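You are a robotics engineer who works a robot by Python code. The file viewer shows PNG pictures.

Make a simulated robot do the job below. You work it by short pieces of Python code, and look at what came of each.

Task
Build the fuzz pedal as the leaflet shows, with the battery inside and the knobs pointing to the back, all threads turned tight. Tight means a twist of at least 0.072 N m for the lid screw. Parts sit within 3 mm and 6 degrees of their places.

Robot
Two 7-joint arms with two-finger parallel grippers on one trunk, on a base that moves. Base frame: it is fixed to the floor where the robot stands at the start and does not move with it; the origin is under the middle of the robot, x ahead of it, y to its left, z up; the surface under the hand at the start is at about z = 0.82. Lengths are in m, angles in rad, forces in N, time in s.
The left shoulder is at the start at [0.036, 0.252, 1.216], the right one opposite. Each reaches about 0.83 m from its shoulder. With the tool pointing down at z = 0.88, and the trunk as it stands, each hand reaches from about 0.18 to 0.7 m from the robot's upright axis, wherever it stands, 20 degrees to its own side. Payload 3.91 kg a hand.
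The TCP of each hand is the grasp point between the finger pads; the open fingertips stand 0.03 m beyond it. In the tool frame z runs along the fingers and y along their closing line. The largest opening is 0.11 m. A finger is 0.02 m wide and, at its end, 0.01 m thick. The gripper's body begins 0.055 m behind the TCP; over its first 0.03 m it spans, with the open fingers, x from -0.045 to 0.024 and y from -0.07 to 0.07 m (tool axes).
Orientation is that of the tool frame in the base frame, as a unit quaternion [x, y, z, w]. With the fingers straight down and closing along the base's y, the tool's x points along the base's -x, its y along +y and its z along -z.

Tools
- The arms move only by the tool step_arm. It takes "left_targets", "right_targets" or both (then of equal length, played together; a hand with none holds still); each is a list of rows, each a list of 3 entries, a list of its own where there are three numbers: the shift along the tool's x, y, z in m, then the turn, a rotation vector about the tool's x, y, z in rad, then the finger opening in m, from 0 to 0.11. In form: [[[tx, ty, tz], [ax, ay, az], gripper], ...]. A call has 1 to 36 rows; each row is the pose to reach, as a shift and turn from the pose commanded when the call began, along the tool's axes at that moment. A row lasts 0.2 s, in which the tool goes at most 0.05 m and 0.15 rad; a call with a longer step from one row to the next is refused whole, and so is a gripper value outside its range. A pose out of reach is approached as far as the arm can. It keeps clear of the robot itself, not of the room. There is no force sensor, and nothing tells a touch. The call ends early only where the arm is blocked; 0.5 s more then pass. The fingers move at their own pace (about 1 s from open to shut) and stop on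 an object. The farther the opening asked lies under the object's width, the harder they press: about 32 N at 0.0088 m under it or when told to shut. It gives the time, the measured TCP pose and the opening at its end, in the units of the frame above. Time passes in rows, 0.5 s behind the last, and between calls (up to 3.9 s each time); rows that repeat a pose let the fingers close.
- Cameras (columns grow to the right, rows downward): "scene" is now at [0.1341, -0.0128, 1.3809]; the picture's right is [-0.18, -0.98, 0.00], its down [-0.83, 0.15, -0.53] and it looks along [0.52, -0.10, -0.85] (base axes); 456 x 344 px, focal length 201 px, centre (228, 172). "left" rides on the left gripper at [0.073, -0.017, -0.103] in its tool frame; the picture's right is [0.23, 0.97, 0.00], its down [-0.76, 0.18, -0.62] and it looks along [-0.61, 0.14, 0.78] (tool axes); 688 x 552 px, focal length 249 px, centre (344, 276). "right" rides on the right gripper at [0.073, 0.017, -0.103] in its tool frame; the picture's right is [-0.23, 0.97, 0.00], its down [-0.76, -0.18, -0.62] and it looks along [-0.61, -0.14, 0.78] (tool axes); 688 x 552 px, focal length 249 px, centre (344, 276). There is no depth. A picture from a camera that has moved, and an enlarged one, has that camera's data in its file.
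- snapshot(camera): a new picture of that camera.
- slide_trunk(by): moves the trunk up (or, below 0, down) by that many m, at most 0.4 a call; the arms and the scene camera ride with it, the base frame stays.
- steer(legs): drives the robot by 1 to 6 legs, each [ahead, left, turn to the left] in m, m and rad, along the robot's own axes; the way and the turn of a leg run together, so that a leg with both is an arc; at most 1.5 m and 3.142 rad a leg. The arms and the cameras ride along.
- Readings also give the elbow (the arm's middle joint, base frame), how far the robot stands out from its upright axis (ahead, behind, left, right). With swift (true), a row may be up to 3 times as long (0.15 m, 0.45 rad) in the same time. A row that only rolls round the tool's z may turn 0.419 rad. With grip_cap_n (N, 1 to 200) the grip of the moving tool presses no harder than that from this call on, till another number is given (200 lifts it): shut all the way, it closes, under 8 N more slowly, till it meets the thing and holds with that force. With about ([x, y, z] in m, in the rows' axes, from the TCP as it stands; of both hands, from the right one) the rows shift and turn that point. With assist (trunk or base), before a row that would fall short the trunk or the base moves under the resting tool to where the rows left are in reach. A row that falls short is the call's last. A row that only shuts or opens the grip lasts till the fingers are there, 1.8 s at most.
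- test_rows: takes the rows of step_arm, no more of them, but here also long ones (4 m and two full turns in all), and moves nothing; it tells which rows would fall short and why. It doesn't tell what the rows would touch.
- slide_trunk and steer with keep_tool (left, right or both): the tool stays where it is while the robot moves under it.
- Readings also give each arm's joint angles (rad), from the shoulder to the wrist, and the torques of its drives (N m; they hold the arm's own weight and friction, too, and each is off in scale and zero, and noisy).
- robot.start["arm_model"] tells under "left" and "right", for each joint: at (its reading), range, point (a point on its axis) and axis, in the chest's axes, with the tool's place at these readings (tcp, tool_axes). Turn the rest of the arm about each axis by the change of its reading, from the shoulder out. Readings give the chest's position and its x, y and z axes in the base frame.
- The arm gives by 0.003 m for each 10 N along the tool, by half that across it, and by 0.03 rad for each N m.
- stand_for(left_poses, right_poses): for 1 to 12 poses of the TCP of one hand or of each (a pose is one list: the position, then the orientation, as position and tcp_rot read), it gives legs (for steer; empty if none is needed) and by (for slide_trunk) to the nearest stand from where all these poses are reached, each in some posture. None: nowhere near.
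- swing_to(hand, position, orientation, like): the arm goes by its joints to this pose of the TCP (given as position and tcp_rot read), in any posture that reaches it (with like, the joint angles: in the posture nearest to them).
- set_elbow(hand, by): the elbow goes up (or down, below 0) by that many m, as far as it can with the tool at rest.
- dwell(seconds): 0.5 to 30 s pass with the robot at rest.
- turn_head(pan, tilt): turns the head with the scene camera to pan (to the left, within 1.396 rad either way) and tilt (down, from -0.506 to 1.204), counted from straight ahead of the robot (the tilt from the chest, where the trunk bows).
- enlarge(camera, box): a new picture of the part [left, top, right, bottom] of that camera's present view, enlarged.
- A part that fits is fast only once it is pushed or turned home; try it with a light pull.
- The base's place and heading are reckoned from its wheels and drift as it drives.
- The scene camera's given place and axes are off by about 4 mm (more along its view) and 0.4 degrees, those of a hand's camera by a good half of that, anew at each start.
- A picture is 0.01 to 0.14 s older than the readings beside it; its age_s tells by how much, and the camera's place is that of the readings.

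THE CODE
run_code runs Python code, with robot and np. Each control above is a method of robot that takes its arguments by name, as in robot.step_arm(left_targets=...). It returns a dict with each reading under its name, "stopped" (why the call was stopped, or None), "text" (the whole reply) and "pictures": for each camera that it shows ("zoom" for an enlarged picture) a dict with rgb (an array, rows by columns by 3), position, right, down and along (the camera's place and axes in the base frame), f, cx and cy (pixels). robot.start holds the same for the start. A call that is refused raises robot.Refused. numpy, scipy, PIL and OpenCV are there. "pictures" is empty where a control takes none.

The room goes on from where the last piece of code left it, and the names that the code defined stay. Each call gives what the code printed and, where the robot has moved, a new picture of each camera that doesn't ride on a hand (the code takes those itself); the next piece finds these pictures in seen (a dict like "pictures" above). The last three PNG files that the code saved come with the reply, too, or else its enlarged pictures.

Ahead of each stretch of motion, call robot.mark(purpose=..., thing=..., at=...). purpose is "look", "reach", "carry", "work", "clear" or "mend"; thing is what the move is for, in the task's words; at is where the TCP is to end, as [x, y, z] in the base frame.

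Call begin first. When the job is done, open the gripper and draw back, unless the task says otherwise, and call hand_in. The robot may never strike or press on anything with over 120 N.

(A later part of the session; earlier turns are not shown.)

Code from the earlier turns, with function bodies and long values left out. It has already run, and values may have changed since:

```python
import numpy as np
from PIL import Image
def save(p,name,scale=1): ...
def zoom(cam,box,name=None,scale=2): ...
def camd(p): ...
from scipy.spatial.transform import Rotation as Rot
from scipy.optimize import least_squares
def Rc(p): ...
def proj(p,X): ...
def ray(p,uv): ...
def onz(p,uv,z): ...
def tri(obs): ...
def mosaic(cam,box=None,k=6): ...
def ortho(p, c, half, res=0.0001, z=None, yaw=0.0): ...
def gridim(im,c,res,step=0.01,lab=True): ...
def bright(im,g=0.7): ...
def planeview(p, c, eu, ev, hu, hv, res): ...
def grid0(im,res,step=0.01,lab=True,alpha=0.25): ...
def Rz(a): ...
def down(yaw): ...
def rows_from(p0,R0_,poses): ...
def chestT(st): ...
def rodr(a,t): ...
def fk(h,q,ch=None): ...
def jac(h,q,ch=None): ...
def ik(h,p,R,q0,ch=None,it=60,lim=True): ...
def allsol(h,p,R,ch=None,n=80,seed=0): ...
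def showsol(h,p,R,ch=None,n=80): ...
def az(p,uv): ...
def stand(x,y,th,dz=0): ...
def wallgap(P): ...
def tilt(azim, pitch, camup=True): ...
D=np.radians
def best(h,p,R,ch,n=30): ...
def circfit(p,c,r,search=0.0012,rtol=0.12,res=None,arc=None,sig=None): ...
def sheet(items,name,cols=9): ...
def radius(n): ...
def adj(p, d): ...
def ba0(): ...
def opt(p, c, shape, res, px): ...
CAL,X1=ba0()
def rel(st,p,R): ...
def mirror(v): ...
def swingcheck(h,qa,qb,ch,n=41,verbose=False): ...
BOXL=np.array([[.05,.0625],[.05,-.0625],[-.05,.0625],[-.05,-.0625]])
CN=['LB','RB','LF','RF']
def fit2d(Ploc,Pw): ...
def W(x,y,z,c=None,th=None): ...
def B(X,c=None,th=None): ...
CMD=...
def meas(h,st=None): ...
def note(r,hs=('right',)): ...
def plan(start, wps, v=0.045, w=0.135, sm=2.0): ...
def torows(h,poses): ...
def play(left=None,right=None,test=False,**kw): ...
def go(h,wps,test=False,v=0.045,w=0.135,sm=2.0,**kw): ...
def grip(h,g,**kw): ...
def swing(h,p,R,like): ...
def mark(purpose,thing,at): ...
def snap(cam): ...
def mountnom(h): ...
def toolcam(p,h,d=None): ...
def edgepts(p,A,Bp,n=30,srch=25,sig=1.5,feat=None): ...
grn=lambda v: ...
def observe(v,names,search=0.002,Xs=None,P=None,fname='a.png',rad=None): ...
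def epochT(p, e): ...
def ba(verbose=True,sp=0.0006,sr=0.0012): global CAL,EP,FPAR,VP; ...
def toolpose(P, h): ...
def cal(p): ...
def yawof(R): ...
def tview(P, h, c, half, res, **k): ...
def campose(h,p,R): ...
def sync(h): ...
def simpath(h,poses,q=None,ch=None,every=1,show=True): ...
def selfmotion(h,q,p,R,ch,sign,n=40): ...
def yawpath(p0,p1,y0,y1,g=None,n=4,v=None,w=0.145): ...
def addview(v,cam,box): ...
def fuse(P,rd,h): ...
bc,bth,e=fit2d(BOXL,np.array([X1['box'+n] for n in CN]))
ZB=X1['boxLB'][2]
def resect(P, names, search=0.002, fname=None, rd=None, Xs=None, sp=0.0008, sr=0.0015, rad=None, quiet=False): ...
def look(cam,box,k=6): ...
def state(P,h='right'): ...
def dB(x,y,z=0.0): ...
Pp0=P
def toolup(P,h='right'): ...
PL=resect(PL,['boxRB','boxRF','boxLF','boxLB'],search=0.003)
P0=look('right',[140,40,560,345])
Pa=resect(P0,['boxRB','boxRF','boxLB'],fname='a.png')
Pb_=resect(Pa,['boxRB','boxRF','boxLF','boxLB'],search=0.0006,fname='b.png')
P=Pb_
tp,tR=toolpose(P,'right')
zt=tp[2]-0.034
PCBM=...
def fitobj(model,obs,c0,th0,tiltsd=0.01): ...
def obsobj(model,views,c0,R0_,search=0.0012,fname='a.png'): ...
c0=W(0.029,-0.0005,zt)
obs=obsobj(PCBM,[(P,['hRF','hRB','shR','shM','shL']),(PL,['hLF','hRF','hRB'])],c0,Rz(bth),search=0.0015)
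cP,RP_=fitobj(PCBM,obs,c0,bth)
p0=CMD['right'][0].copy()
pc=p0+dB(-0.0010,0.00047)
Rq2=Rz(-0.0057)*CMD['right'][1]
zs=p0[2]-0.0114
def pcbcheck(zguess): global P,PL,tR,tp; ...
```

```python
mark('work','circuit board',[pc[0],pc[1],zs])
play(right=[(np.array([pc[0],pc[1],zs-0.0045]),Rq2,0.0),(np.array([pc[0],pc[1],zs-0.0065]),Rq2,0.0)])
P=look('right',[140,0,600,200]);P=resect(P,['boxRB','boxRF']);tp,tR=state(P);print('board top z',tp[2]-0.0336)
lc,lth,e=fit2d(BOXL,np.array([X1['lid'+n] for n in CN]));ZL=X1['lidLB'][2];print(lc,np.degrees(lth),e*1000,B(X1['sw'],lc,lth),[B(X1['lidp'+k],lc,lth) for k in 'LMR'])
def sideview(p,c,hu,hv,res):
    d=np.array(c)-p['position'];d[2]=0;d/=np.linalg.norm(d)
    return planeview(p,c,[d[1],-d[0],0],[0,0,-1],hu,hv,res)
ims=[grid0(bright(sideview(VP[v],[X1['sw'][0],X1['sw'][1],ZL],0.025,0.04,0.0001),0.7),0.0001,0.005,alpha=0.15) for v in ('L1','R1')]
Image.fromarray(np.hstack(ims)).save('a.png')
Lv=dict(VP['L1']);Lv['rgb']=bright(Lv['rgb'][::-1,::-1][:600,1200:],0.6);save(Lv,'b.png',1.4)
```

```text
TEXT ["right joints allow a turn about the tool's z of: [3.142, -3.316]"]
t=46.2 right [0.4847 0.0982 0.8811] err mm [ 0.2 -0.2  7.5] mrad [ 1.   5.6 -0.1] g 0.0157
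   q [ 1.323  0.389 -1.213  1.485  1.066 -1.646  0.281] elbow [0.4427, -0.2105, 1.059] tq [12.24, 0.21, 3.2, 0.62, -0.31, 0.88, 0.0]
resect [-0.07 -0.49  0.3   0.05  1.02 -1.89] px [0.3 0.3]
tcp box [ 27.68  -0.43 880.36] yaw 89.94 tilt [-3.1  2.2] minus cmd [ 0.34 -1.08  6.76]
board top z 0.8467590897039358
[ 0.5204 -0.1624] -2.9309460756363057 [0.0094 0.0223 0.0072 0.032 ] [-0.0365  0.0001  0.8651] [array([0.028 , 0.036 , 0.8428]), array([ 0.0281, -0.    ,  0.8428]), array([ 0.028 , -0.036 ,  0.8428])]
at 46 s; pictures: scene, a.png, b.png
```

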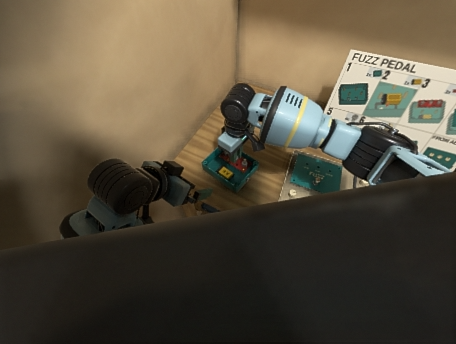

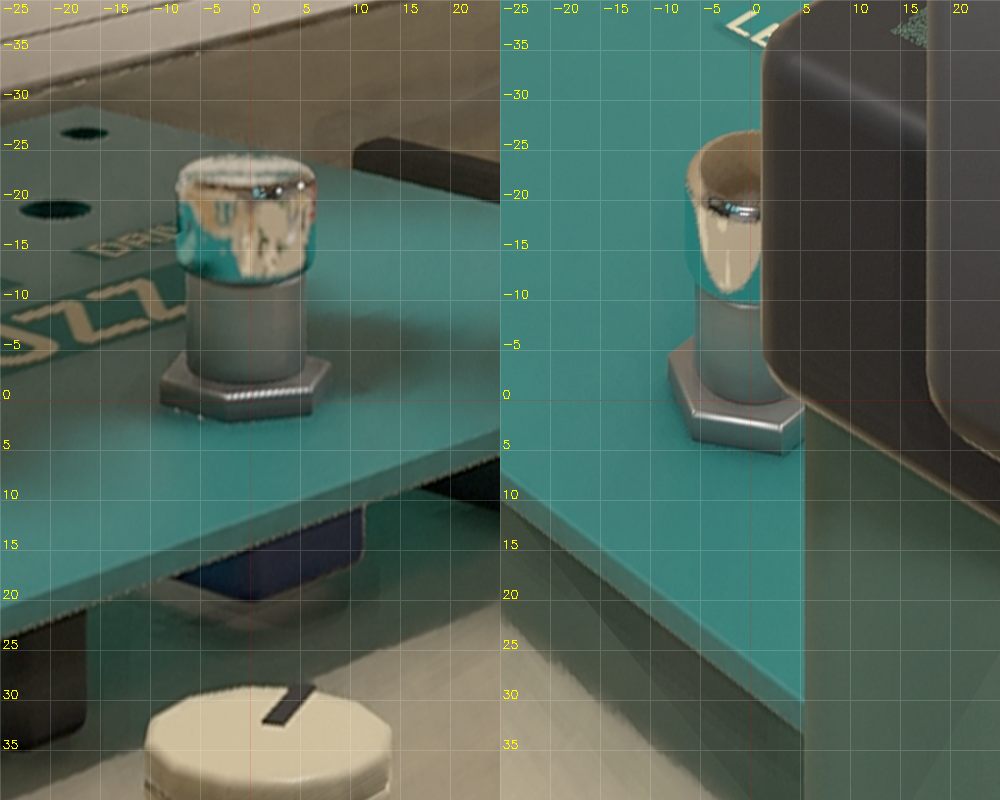

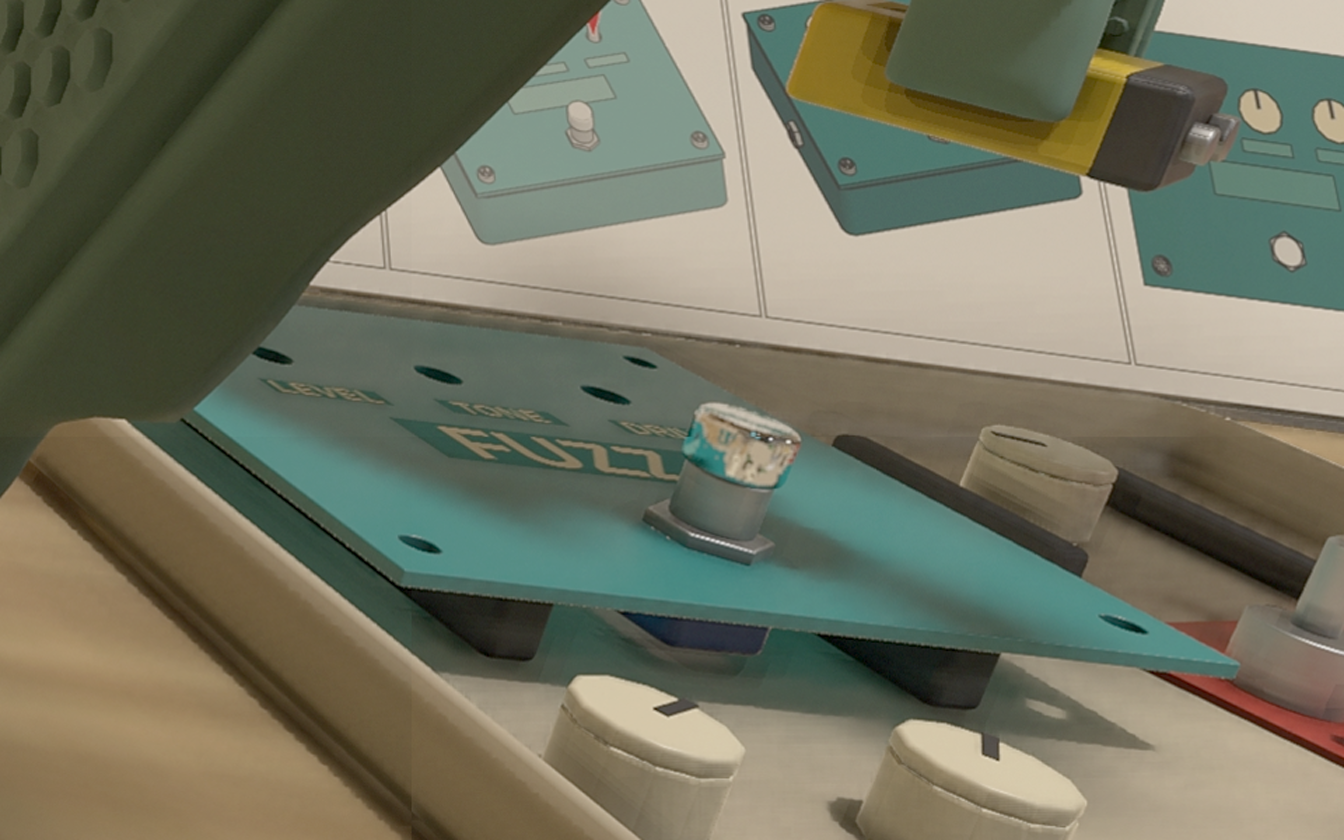

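```python
mark('clear','circuit board',[pc[0],pc[1],0.925])
sw=W(-0.0365,0,ZL+0.005+0.03,lc,lth);Rl=down(lth+np.pi/2)
ps0=[(np.array([pc[0],pc[1],zs-0.001]),Rq2,0.0),(np.array([pc[0],pc[1],zs]),Rq2,0.023),(np.array([pc[0],pc[1],zs]),Rq2,0.023)]
ps1=plan(ps0[-1],[([pc[0],pc[1],0.93],None,0.023,0.025),([sw[0],sw[1],0.925],Rl,0.023),(sw,Rl,0.023,0.015)])
simpath('right',ps1,every=5)
play(right=ps0)
mark('reach','lid',sw)
r=play(right=ps1)
P=look('right',[100,0,600,345]);save(P,'a.png',0.45)
P=resect(P,['lidRF','lidRB','lidpR','kn2'],fname='b.png');tp,tR=state(P)
print('switch in tool',tR.inv().apply(W(-0.0365,0,ZL,lc,lth)-tp)*1000,yawof(tR)-np.degrees(lth))
```

```text
[ 1.33  0.39 -1.21  1.5   1.07 -1.66  0.29] elb [ 0.441 -0.207  1.064] gap 0.52 err 0.0
[ 1.28  0.8  -1.13  1.93  1.19 -1.71  0.16] elb [ 0.446 -0.339  1.087] gap 0.651 err 0.0
[ 1.1   1.17 -1.12  2.09  1.2  -1.48 -0.13] elb [ 0.401 -0.455  1.12 ] gap 0.771 err 0.0
[ 1.08  1.16 -1.13  2.07  1.18 -1.45 -0.14] elb [ 0.4   -0.454  1.115] gap 0.77 err 0.0
TEXT ["right joints allow a turn about the tool's z of: [3.142, -3.316]"]
t=47.1 right [0.4833 0.0981 0.8794] err mm [-1.2 -0.3 -0.7] mrad [ 1.   5.6 -0.1] g 0.0235
   q [ 1.321  0.389 -1.213  1.491  1.063 -1.646  0.286] elbow [0.4419, -0.2044, 1.0605] tq [19.41, -0.09, 7.02, 3.29, -0.03, 0.12, -0.02]
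TEXT ["right joints allow a turn about the tool's z of: [3.142, -2.793]"]
t=50.0 right [ 0.4848 -0.162   0.8785] err mm [ 0.9 -1.5  0.7] mrad [ 4.3  1.3 -2.6] g 0.0235
   q [ 1.077  1.164 -1.121  2.072  1.18  -1.457 -0.134] elbow [0.4018, -0.4549, 1.1106] tq [11.53, 7.47, 6.97, 1.91, -0.09, 0.16, 0.02]
resect [-0.04 -0.52  0.46 -0.3   1.46  0.52] px [1.  0.2 0.4 0.7]
tcp box [ 114.26 -244.36  877.75] yaw 106.51 tilt [-3.7  4.9] minus cmd [ 0.84 -1.   -0.04]
switch in tool [-0.7946  0.7526 34.9692] 89.8771926368923
at 50 s; pictures: scene, a.png, b.png
```

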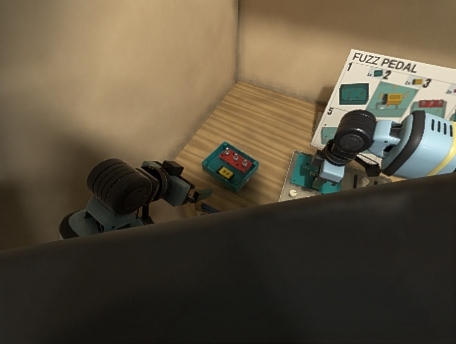

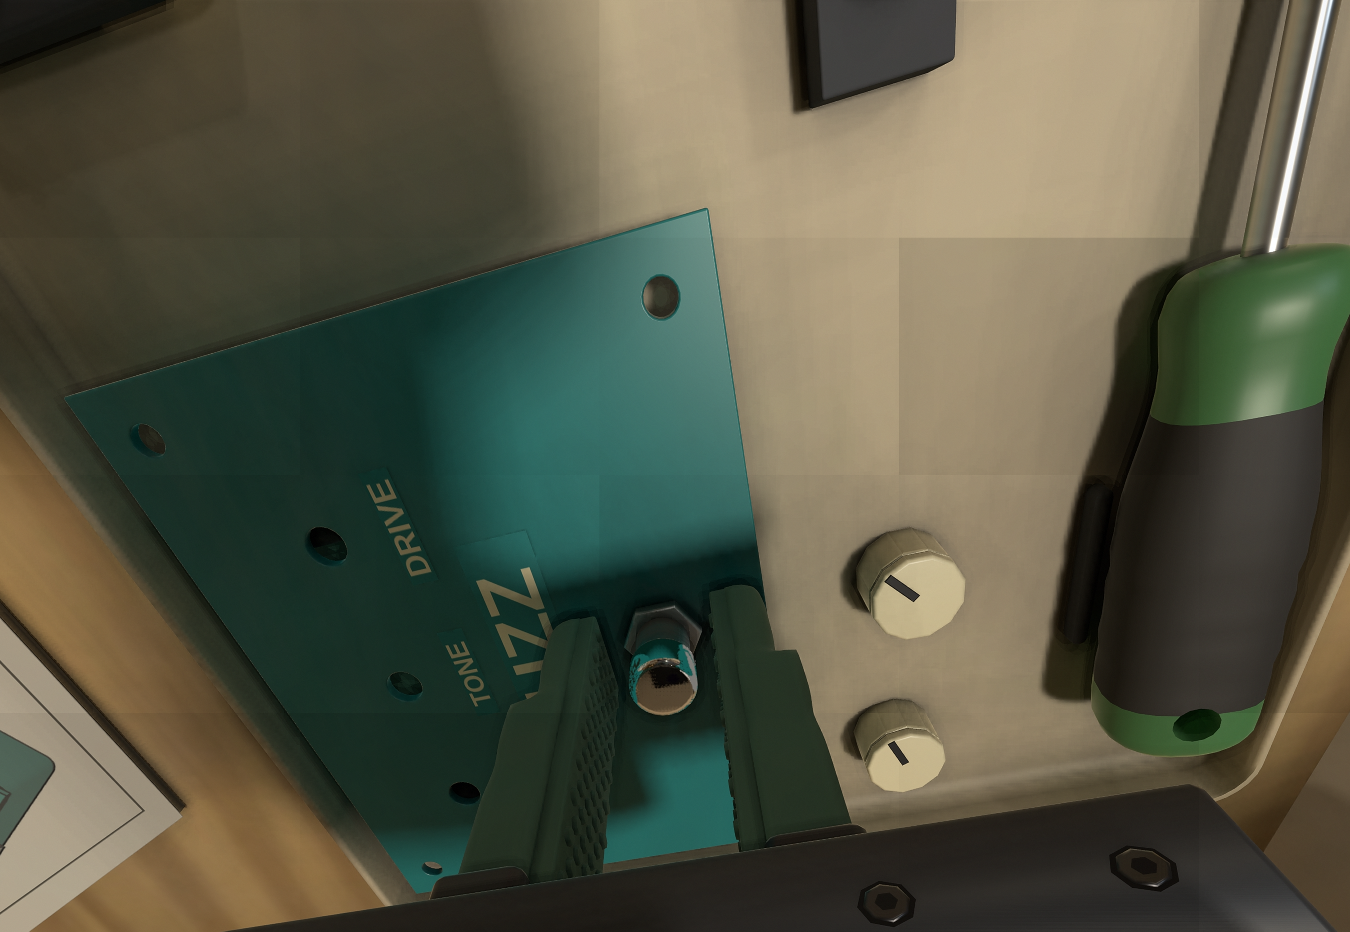

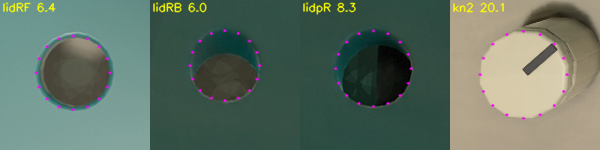

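```python
PSD1=resect(look('right',[380,0,688,330]),['kn1','kn2','lidRF'],search=0.0015)
tpl,tRl=tp,tR
grip('right',0.0)
mark('carry','lid',[sw[0],sw[1],0.945])
go('right',[([sw[0],sw[1],0.888],None,0.0,0.008),([sw[0],sw[1],0.945],None,0.0,0.025)])
P=look('right',[100,60,460,345]);save(P,'b.png',0.55)
LIDM={'RF':([-0.05,-0.0625,0],0.00305),'RB':([0.05,-0.0625,0],0.00305),'LB':([0.05,0.0625,0],0.00305),'LF':([-0.05,0.0625,0],0.00305),'pR':([0.028,-0.036,0],0.00415),'pM':([0.028,0,0],0.00415),'pL':([0.028,0.036,0],0.00415)}
tp,tR=toolpose(P,'right')
c0=tp+tR.apply(tRl.inv().apply(np.r_[lc,ZL]-tpl));R0l=tR*tRl.inv()*Rz(lth)
obs=obsobj(LIDM,[(P,['RF','RB','pR','pM','pL','LB'])],c0,R0l,search=0.003)
cL,RL=fitobj(LIDM,obs,c0,lth,tiltsd=0.05)
LID_IN=(tR.inv().apply(cL-tp),tR.inv()*RL);print(LID_IN[0]*1000,(RL*R0l.inv()).as_rotvec()*1000)
```

```text
resect [ 0.18 -1.23 -1.28  0.24 -2.6  14.52] px [0.7 7.6 1.5]
TEXT ["right joints allow a turn about the tool's z of: [3.142, -2.793]"]
t=50.6 right [ 0.4848 -0.1619  0.8786] err mm [ 0.9 -1.4  0.8] mrad [4.3 1.3 0.2] g 0.013
   q [ 1.077  1.164 -1.121  2.072  1.18  -1.457 -0.134] elbow [0.4018, -0.4549, 1.1106] tq [11.93, 7.71, 6.7, 2.35, -0.09, 0.1, 0.02]
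TEXT ["right joints allow a turn about the tool's z of: [3.142, -2.793]"]
t=52.1 right [ 0.4838 -0.1614  0.945 ] err mm [-0.1 -0.9  0. ] mrad [ 4.3  1.3 -2.6] g 0.013
   q [ 1.175  1.201 -1.035  2.152  1.312 -1.595 -0.112] elbow [0.4038, -0.4603, 1.1339] tq [12.12, 6.31, 7.76, 1.15, -0.03, 0.06, -0.08]
centre (box) [ 147.36 -232.87  910.23] turn mrad (box axes) [ 3.6 -2.5  0.2] sd [0.06 0.05 0.26 1.35 5.8  0.64] px [('RF', 0.4), ('RB', 0.3), ('pR', 0.4), ('pM', 0.1), ('pL', 0.3), ('LB', 0.5)]
[ -0.7191 -36.0559  35.2146] [ 2.0662 -2.2601  1.1335]
at 52 s; pictures: scene, b.png, a.png
```

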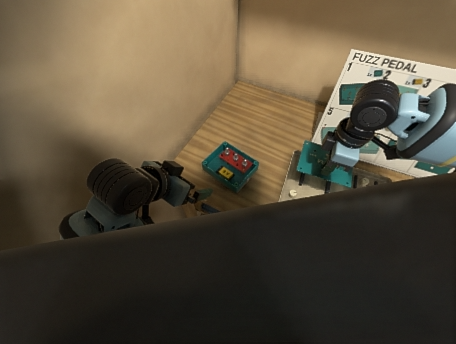

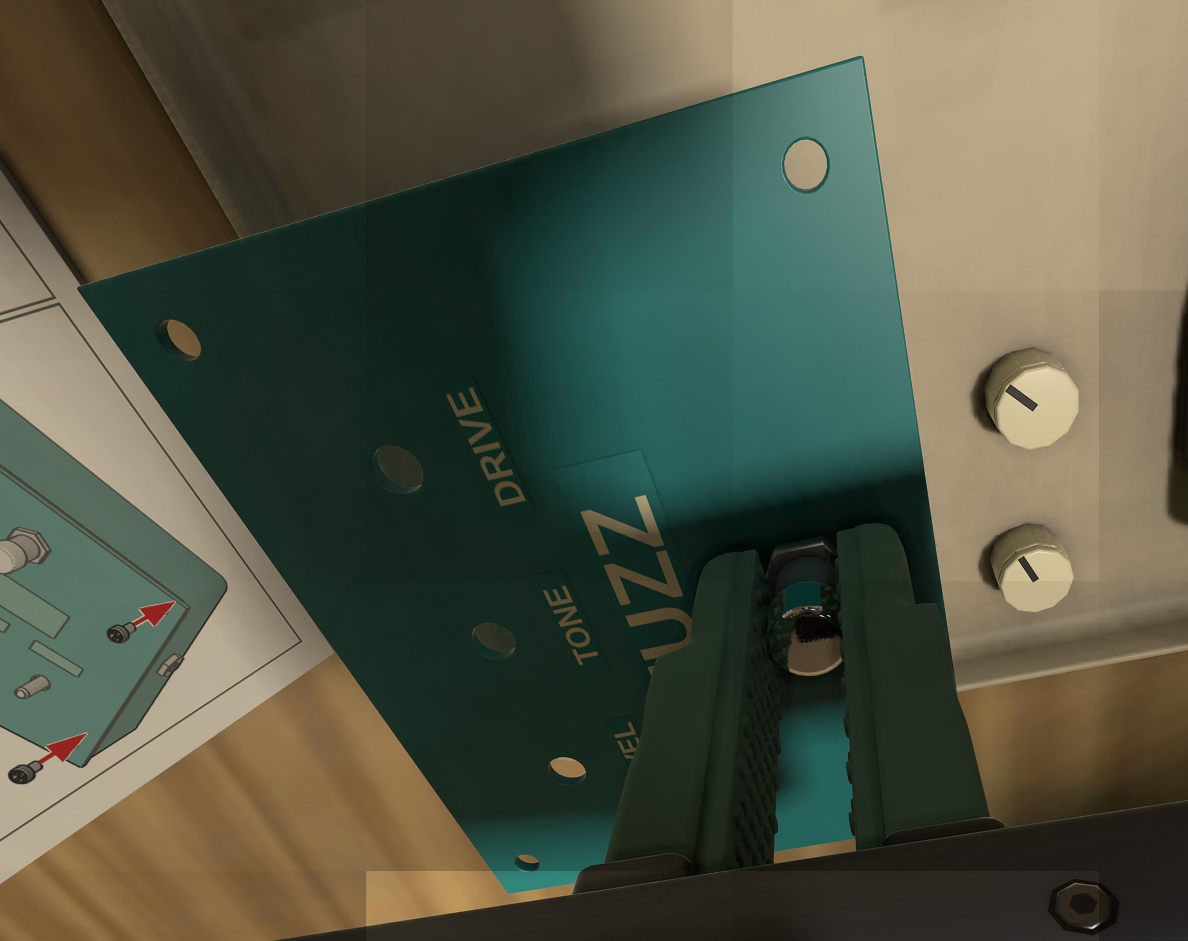

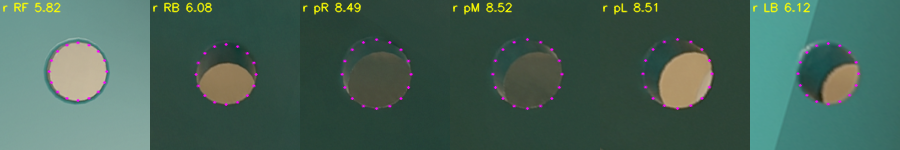

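```python
OFF=np.array([0.0007,-0.0011,0.0])   # measured TCP minus commanded, at this yaw
Rl2=down(bth+np.pi/2-D(0.05))
tgt=W(0,0,0.8825)-Rl2.apply(LID_IN[0])-OFF;print(tgt,(Rz(-bth)*Rl2*LID_IN[1]).as_rotvec()*1000)
ps=plan(CMD['right'],[([tgt[0],tgt[1],0.945],Rl2,0.0,0.035),(tgt,Rl2,0.0,0.01)])
t=play(right=ps,test=True)
if 'every row' in t:
    mark('carry','lid',tgt);r=play(right=ps)
    P=look('right',[100,60,500,345]);save(P,'a.png',0.55)
    PL=look('left',[220,160,410,272]);Lv=dict(PL);Lv['rgb']=bright(PL['rgb'][::-1,::-1],0.6);save(Lv,'c.png',1.2)
```

```text
[0.424  0.1195 0.9177] [-2.4899 -6.1197  2.4029]
13 rows: every row is in reach
TEXT ["right joints allow a turn about the tool's z of: [2.618, -3.491]"]
t=55.2 right [0.4242 0.1188 0.9179] err mm [ 0.2 -0.7  0.2] mrad [0.  0.  4.1] g 0.013
   q [ 1.388  0.34  -1.265  1.644  1.127 -1.726  0.492] elbow [0.4457, -0.1866, 1.0735] tq [18.59, -0.6, 7.12, 3.17, -0.07, 0.11, -0.09]
at 55 s; pictures: scene, a.png, c.png
```

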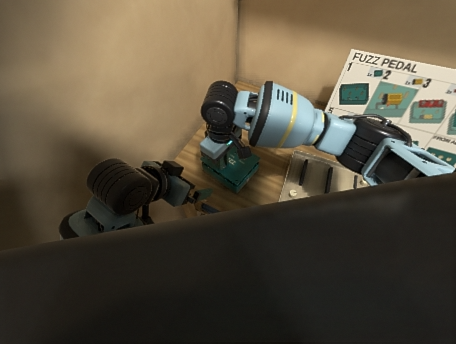

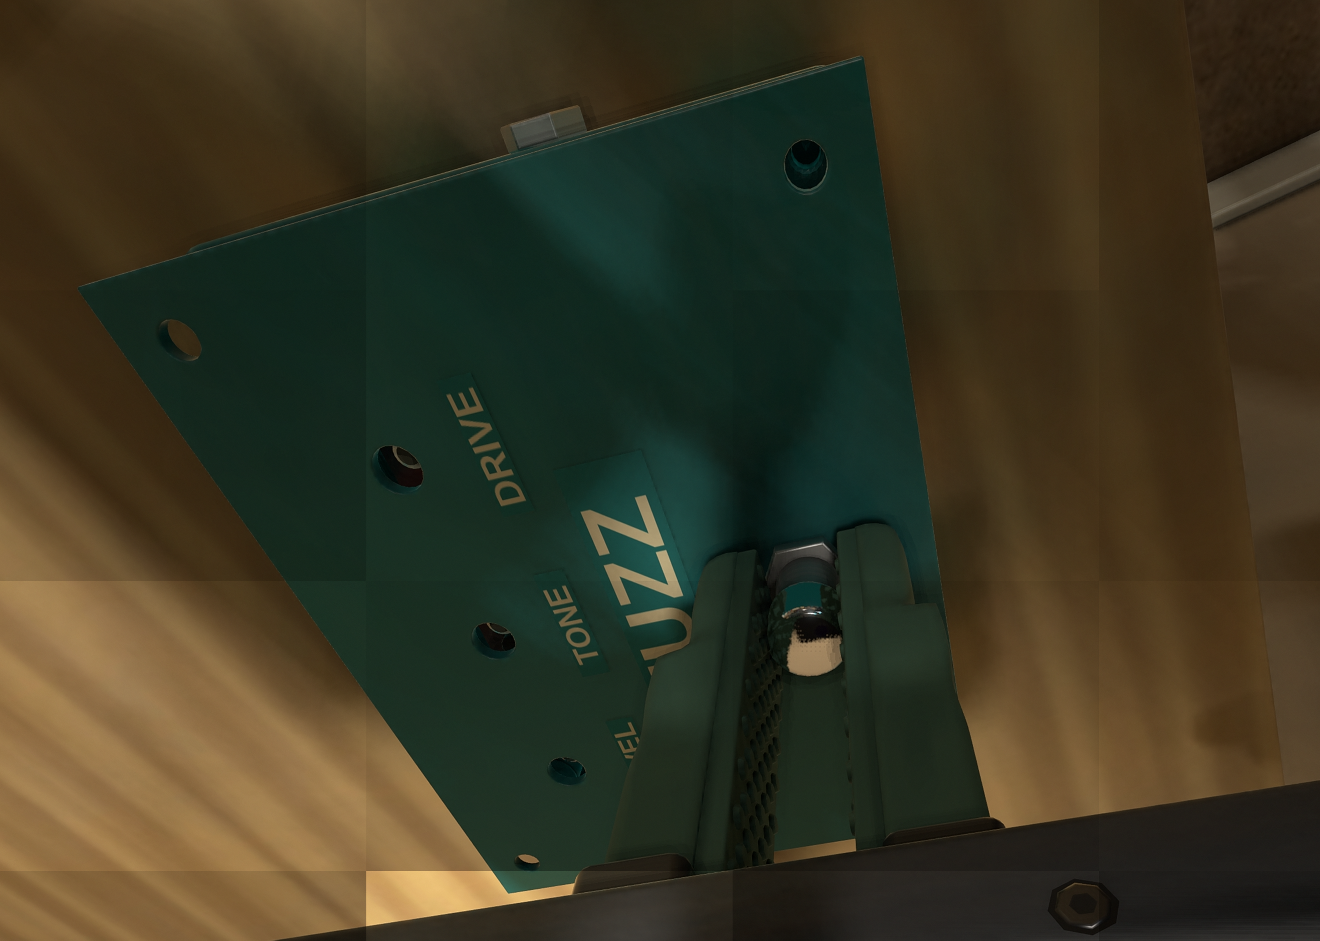

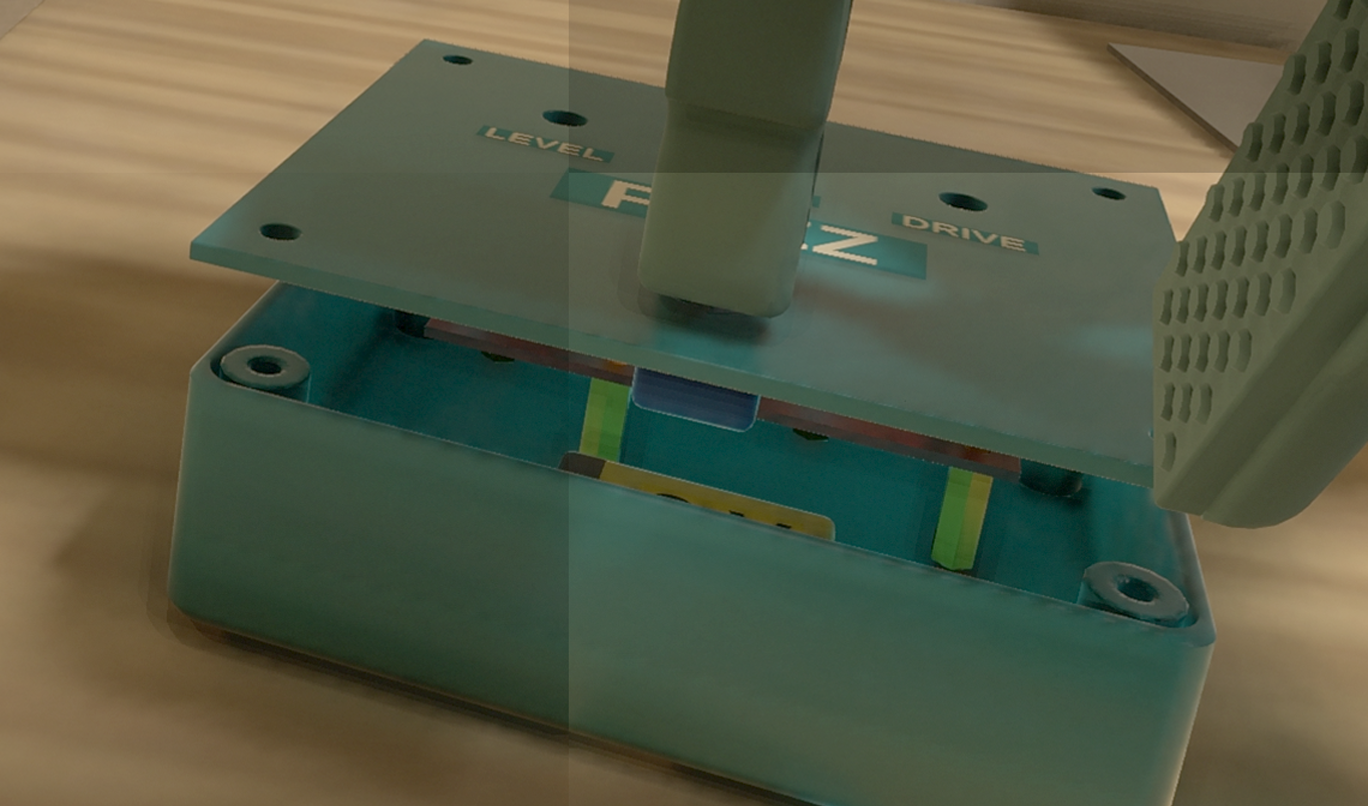

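```python
tp,tR=state(P)
cL=tp+tR.apply(LID_IN[0]);RL=tR*LID_IN[1];lyaw=RL.as_euler('zyx')[0]
print('lid by the camera pose',B(cL)*1000,(lyaw-bth)*1000)
ims=[]
for n,z in [('RF',ZB),('pR',0.878),('pM',0.878),('RF',None),('pR',None),('pM',None)]:
    c=cL+RL.apply(LIDM[n][0])
    ims.append(grid0(bright(ortho(P,c,0.006,0.00003,z=z,yaw=bth),0.4),0.00003,0.001,alpha=0.15))
Image.fromarray(np.vstack([np.hstack(ims[:3]),np.hstack(ims[3:])])).save('a.png')
PL=resect(PL,['boxLF','boxRF'],search=0.003)
obs=obsobj(LIDM,[(PL,['LF','LB','RB','pR','pL'])],cL,RL,search=0.003,fname='b.png')
fitobj(LIDM,obs,cL,bth,tiltsd=0.004);
```

```text
tcp box [-36.63  -0.02 917.82] yaw 90.15 tilt [-1.2 -0.8] minus cmd [ 0.38 -0.28  0.11]
lid by the camera pose [ -0.6065   0.7544 882.5765] 5.890391610462286
resect [-0.13 -0.46  0.11  0.54  0.16 -1.01] px [0.2 0.1]
centre (box) [ -0.37   0.44 883.09] turn mrad (box axes) [-3.4 -0.1  7.3] sd [0.52 0.12 0.22 1.7  2.26 2.69] px [('LF', 0.1), ('LB', 0.2), ('RB', 0.1), ('pR', 0.3), ('pL', 0.1)]
at 55 s; pictures: a.png, b.png
```

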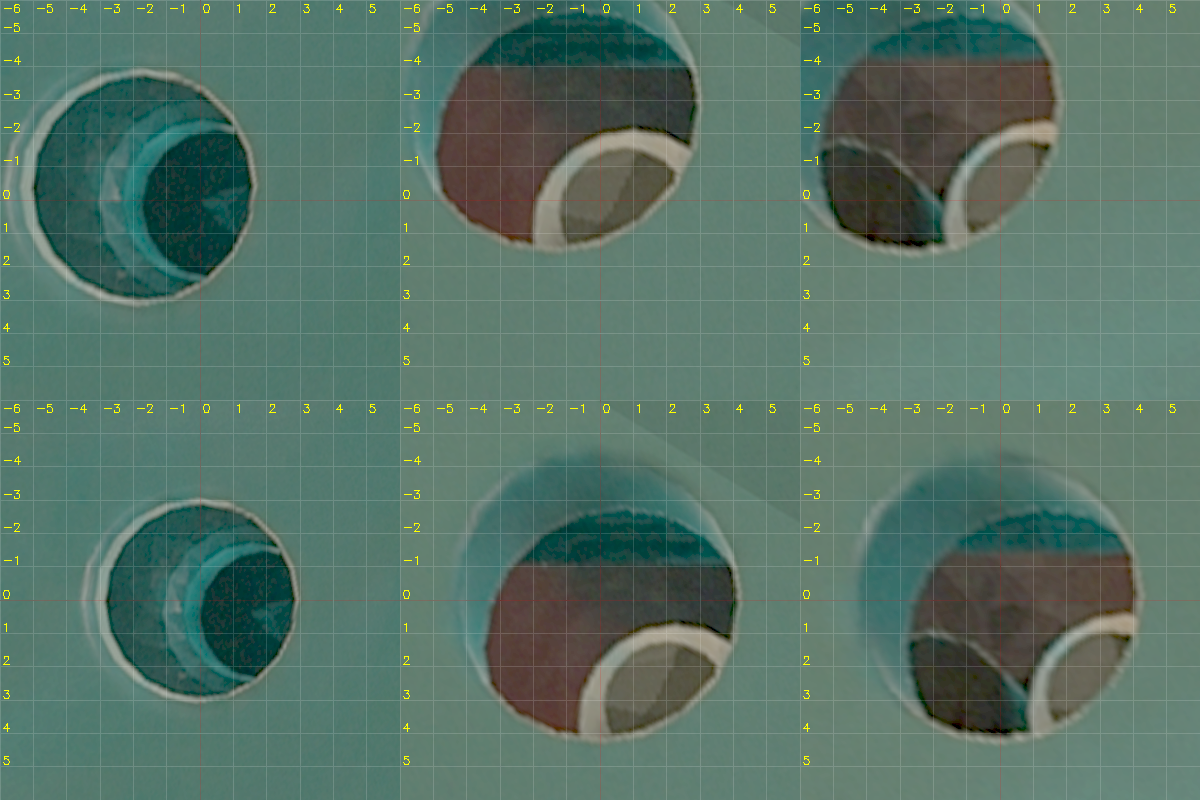

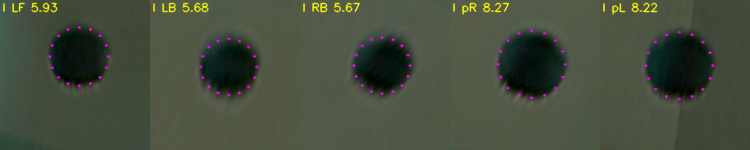

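```python
p0=CMD['right'][0].copy();pc=p0+dB(0.0003,-0.00047);Rl3=Rz(-0.0063)*CMD['right'][1];zs=p0[2]-0.0197
mark('carry','lid',[pc[0],pc[1],zs])
go('right',[([pc[0],pc[1],p0[2]-0.002],Rl3,0.0,0.002),([pc[0],pc[1],zs+0.003],Rl3,0.0,0.005),([pc[0],pc[1],zs-0.0012],Rl3,0.0,0.0025)],sm=1.0)
def lidcheck():
    global P,PL,cL,RL
    P=look('right',[100,60,500,345]);tp,tR=state(P)
    cL=tp+tR.apply(LID_IN[0]);RL=tR*LID_IN[1];print('lid by the camera pose',B(cL)*1000,(RL.as_euler('zyx')[0]-bth)*1000)
    ims=[]
    for n,dz in [('RF',-0.0025),('RB',-0.0025),('LB',-0.0025),('pR',0),('pM',0),('pL',0)]:
        c=cL+RL.apply(LIDM[n][0])+[0,0,dz]
        ims.append(grid0(bright(ortho(P,c,0.006,0.00003,yaw=bth),0.4),0.00003,0.001,alpha=0.15))
    Image.fromarray(np.vstack([np.hstack(ims[:3]),np.hstack(ims[3:])])).save('a.png')
    PL=look('left',[220,160,410,272]);Lv=dict(PL);Lv['rgb']=bright(PL['rgb'][::-1,::-1],0.6);save(Lv,'c.png',1.2)
lidcheck()
```

```text
TEXT ["right joints allow a turn about the tool's z of: [2.793, -3.491]"]
t=56.8 right [0.4223 0.119  0.8995] err mm [-1.9 -0.   2.7] mrad [0.5 2.8 3.2] g 0.013
   q [ 1.358  0.342 -1.279  1.63   1.098 -1.691  0.487] elbow [0.442, -0.1897, 1.0663] tq [16.94, -0.87, 6.4, 2.35, -0.19, 0.23, -0.06]
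tcp box [-37.57  -1.01 899.31] yaw 89.67 tilt [-2.3  0.2] minus cmd [-0.96 -0.35  2.5 ]
lid by the camera pose [ -1.5897  -0.5197 864.0171] -2.5529871781882485
at 57 s; pictures: scene, a.png, c.png
```

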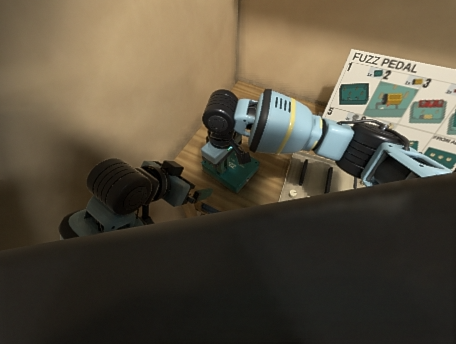

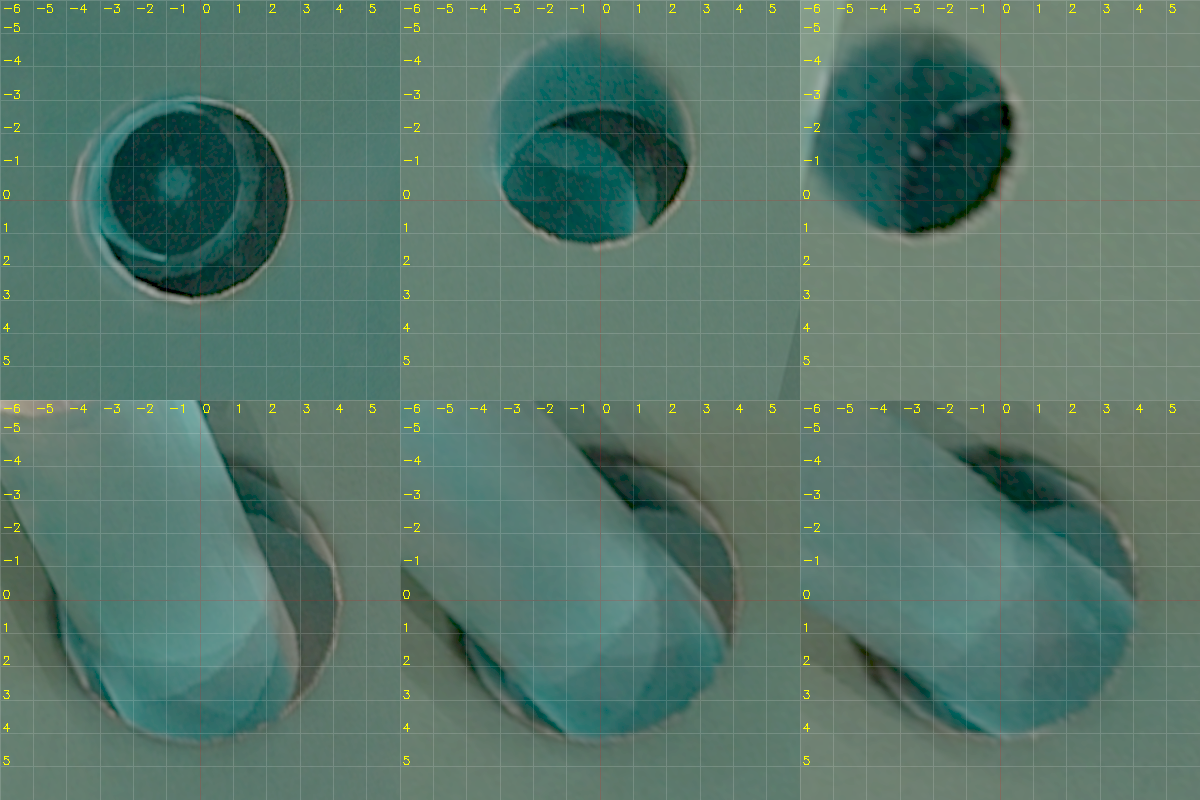

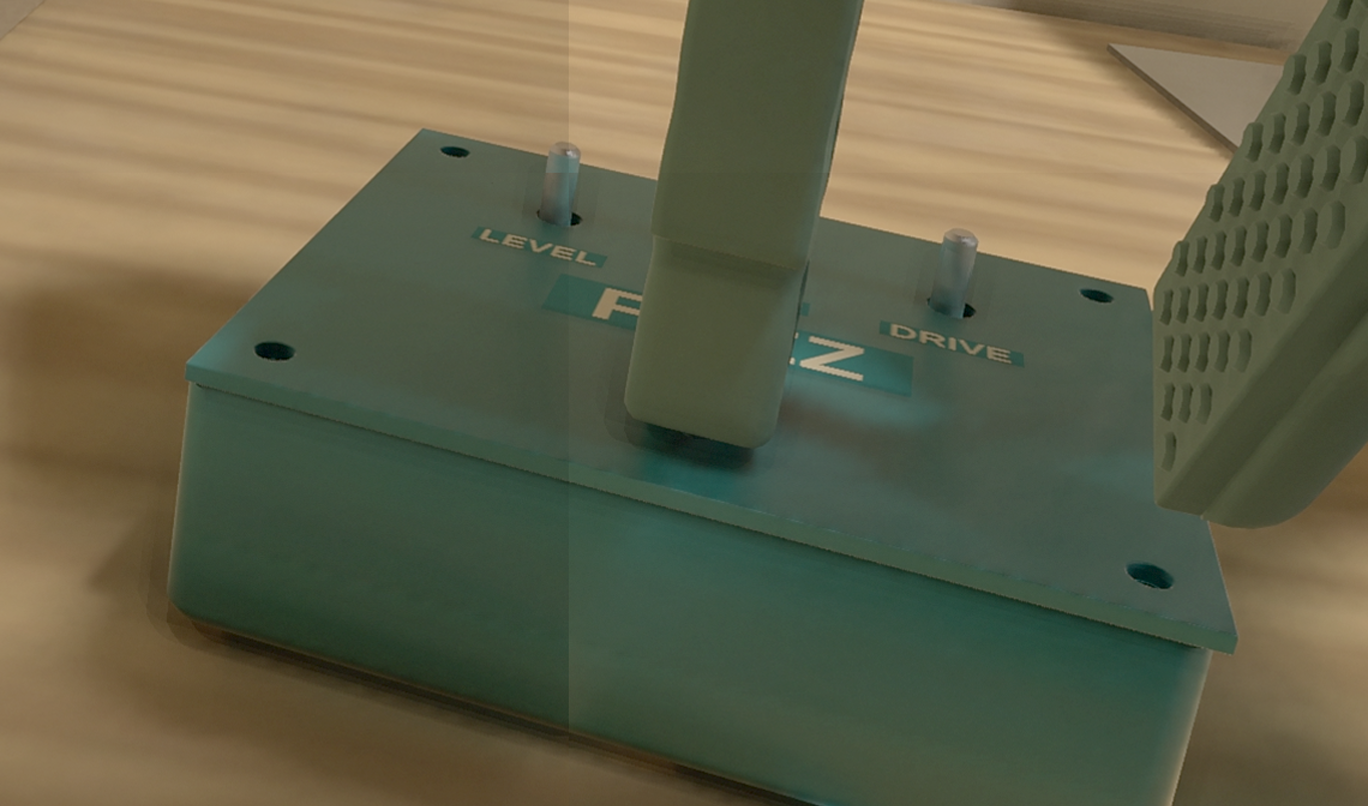

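```python
def lidoffset(P,cL,RL):
    obs=obsobj(LIDM,[(P,['RB','LB'])],cL,RL,search=0.0008,fname='b.png')
    for p,n,uv in obs: print(n,'top rim vs model',(RL.inv().apply(onz(p,uv,(cL+RL.apply(LIDM[n][0]))[2])-cL)-LIDM[n][0])*1000)
    out={};items=[]
    for n,m,r,arc,s in [('RF',[-0.05,-0.0625,-0.0030],0.00233,(D(-80),D(100)),0.0016),('RB',[0.05,-0.0625,-0.0030],0.00233,(D(-100),D(10)),0.0016),('sR',[0.028,-0.036,0.0135],0.003,None,0.002),('sM',[0.028,0,0.0135],0.003,None,0.002),('sL',[0.028,0.036,0.0135],0.003,None,0.002)]:
        X,rr,vis=circfit(P,cL+RL.apply(m),r,search=s,rtol=0.001,arc=arc);out[n]=(RL.inv().apply(X-cL)-m)[:2]*1000;items.append(('%s %.2f'%(n,rr*2000),vis))
    sheet(items,'a.png');print({k:v.round(2) for k,v in out.items()});return out
o=lidoffset(P,cL,RL)
PL=resect(PL,[],quiet=True) if False else PL
Image.fromarray(grid0(bright(ortho(P,cL+RL.apply([0,-0.07,-0.0028]),(0.068,0.014),0.0001,yaw=bth),0.4),0.0001,0.005,alpha=0.1).transpose(1,0,2)).save('c.png')
```

```text
RB top rim vs model [-0.3351  0.0391  0.0014]
LB top rim vs model [ 0.0939  0.0785 -0.0001]
{'RF': array([ 0.22, -0.29]), 'RB': array([ 0.3, -0. ]), 'sR': array([0.05, 0.78]), 'sM': array([0.03, 0.69]), 'sL': array([0.03, 0.67])}
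at 57 s; pictures: b.png, a.png, c.png
```

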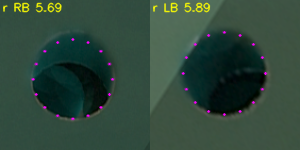

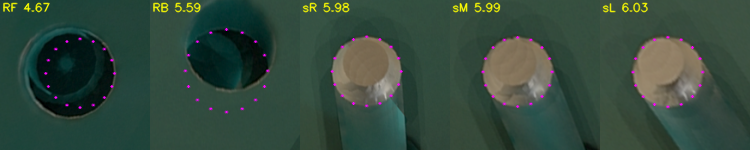

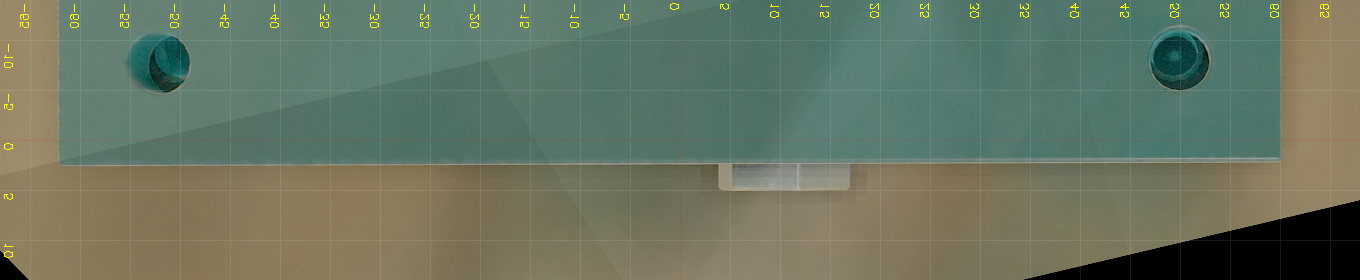

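```python
p0=CMD['right'][0].copy();pc=p0+dB(0.0004,0.00085)
mark('carry','lid',pc+[0,0,0.001])
play(right=[(p0+[0,0,0.0022],Rl3,0.0),(pc+[0,0,0.0022],Rl3,0.0),(pc+[0,0,0.0022],Rl3,0.0),(pc+[0,0,0.0008],Rl3,0.0)])
lidcheck();o=lidoffset(P,cL,RL)
ims=[]
for n,dz in [('RF',-0.0025),('RB',-0.0025),('LB',-0.0025)]:
    ims.append(grid0(bright(ortho(P,cL+RL.apply(LIDM[n][0])+[0,0,dz],0.006,0.00003,yaw=bth),0.4),0.00003,0.001,alpha=0.15))
Image.fromarray(np.hstack(ims)).save('b.png')
```

```text
TEXT ["right joints allow a turn about the tool's z of: [2.793, -3.491]"]
t=57.9 right [0.4242 0.1202 0.8997] err mm [-0.6  0.5  2.1] mrad [-1.1  1.6  3.2] g 0.013
   q [ 1.36   0.337 -1.279  1.621  1.098 -1.693  0.483] elbow [0.4405, -0.1879, 1.0675] tq [17.27, -0.76, 7.07, 2.56, -0.02, 0.35, -0.08]
tcp box [-36.88   0.34 899.58] yaw 89.65 tilt [-0.7 -1.7] minus cmd [-0.52  0.02  1.97]
lid by the camera pose [ -0.828    0.775  864.3631] -2.755395458543808
RB top rim vs model [-0.3778  0.0724  0.0026]
LB top rim vs model [ 0.1444  0.1785 -0.0001]
{'RF': array([-0.01,  0.34]), 'RB': array([ 0.26, -0.01]), 'sR': array([-0.18, -0.77]), 'sM': array([-0.17, -0.85]), 'sL': array([-0.12, -0.83])}
at 58 s; pictures: scene, c.png, a.png, b.png
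```

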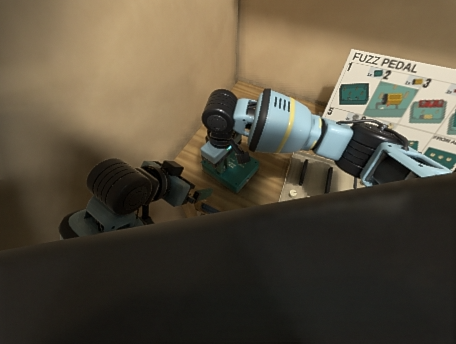

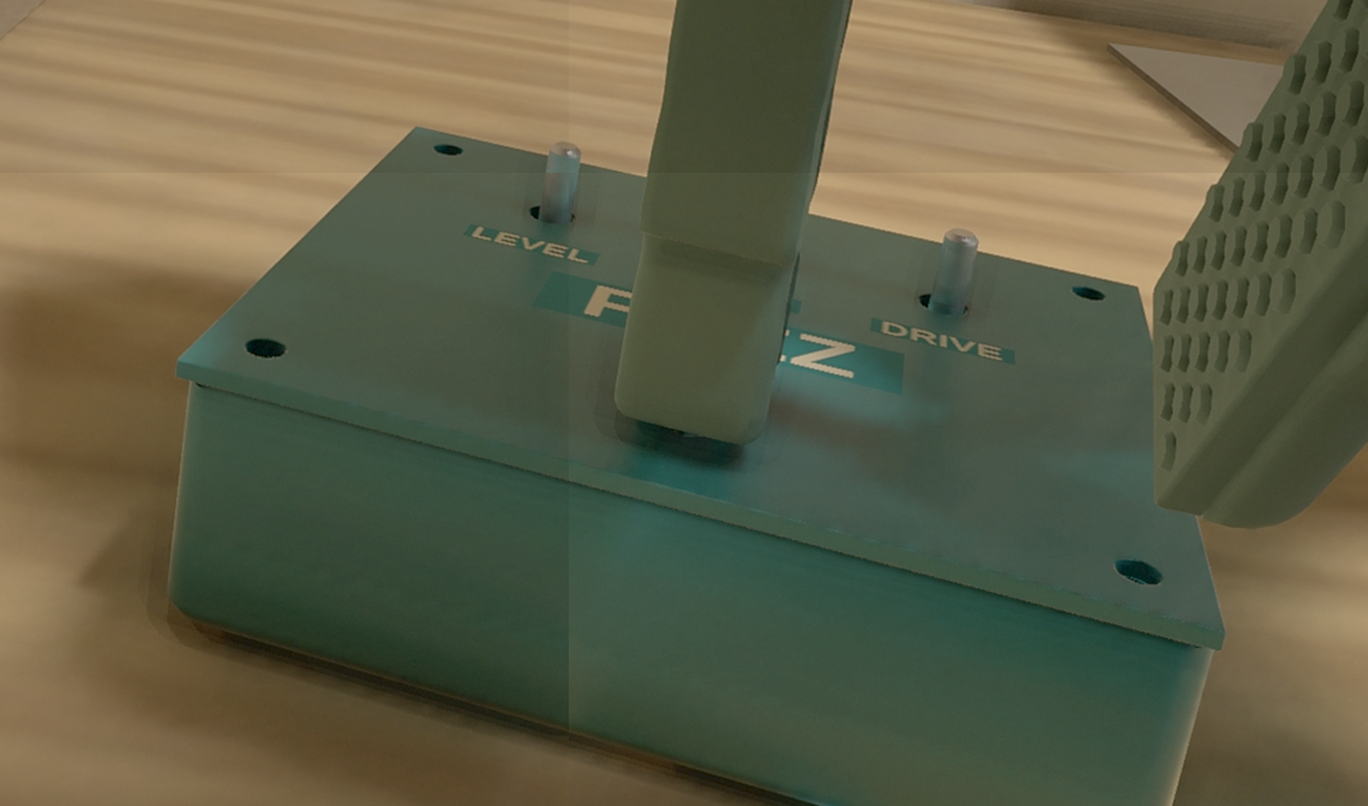

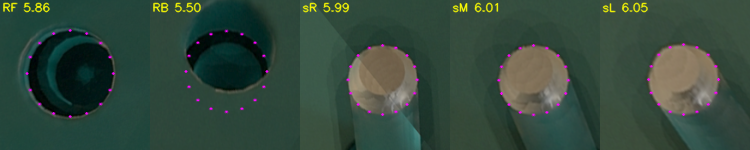

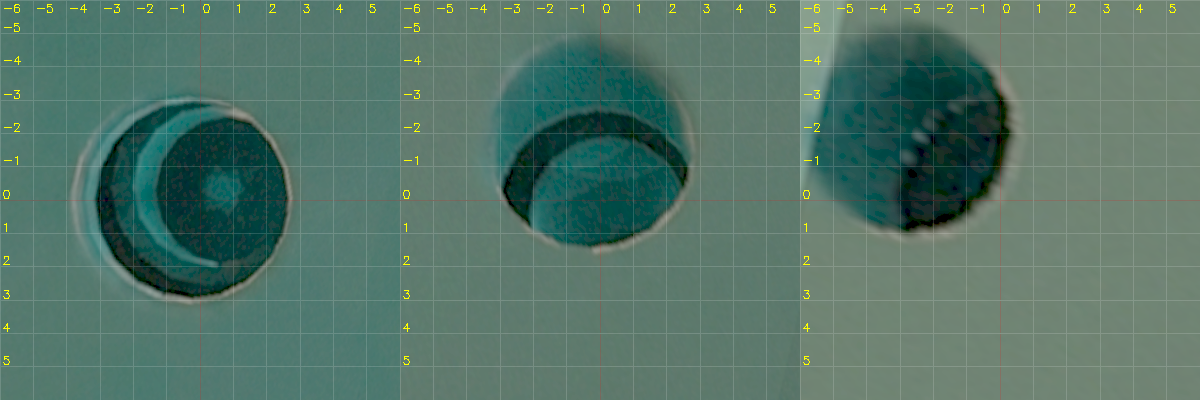

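```python
Pp0=resect(Pp0,['phRF','shR','scr4','scr3','scr2'],search=0.0008,fname='c.png')
ims=[]
for p,n in [(VP['R1'],'scr3'),(Pp0,'scr2'),(VP['R2'],'scr4'),(VP['L0'],'scr1')]:
    d=X1[n]-p['position'];print('elev',np.degrees(np.arcsin(-d[2]/np.linalg.norm(d))))
    ims.append(grid0(bright(ortho(p,X1[n],0.009,0.00005,yaw=np.arctan2(d[1],d[0])),0.55),0.00005,0.001,alpha=0.12))
Image.fromarray(np.hstack(ims)).save('a.png')
# rack top height from its corners
c=(X1['scr3']+X1['scr4'])/2;ims=[]
for p in (VP['R1'],Pp0,VP['R2'],VP['R0']):
    ims.append(grid0(bright(ortho(p,[c[0],c[1]-0.01,0.835],0.022,0.00012,yaw=lth),0.5),0.00012,0.002,alpha=0.12))
Image.fromarray(np.hstack(ims)).save('b.png')
print([p['position'] for p in (VP['R1'],Pp0,VP['R2'],VP['R0'])])
```

```text
resect [-0.05 -0.17  0.71  0.62 -1.59  3.47] px [1.1 0.2 0.6 0.3 0.1]
elev 54.315295187074994
elev 44.70808639038028
elev 56.01930399159394
elev 57.59829086890754
[array([ 0.2892, -0.3243,  1.0255]), array([ 0.4822, -0.3897,  0.9596]), array([ 0.4045, -0.1943,  1.0601]), array([ 0.3144, -0.2977,  1.2297])]
at 58 s; pictures: c.png, a.png, b.png
```

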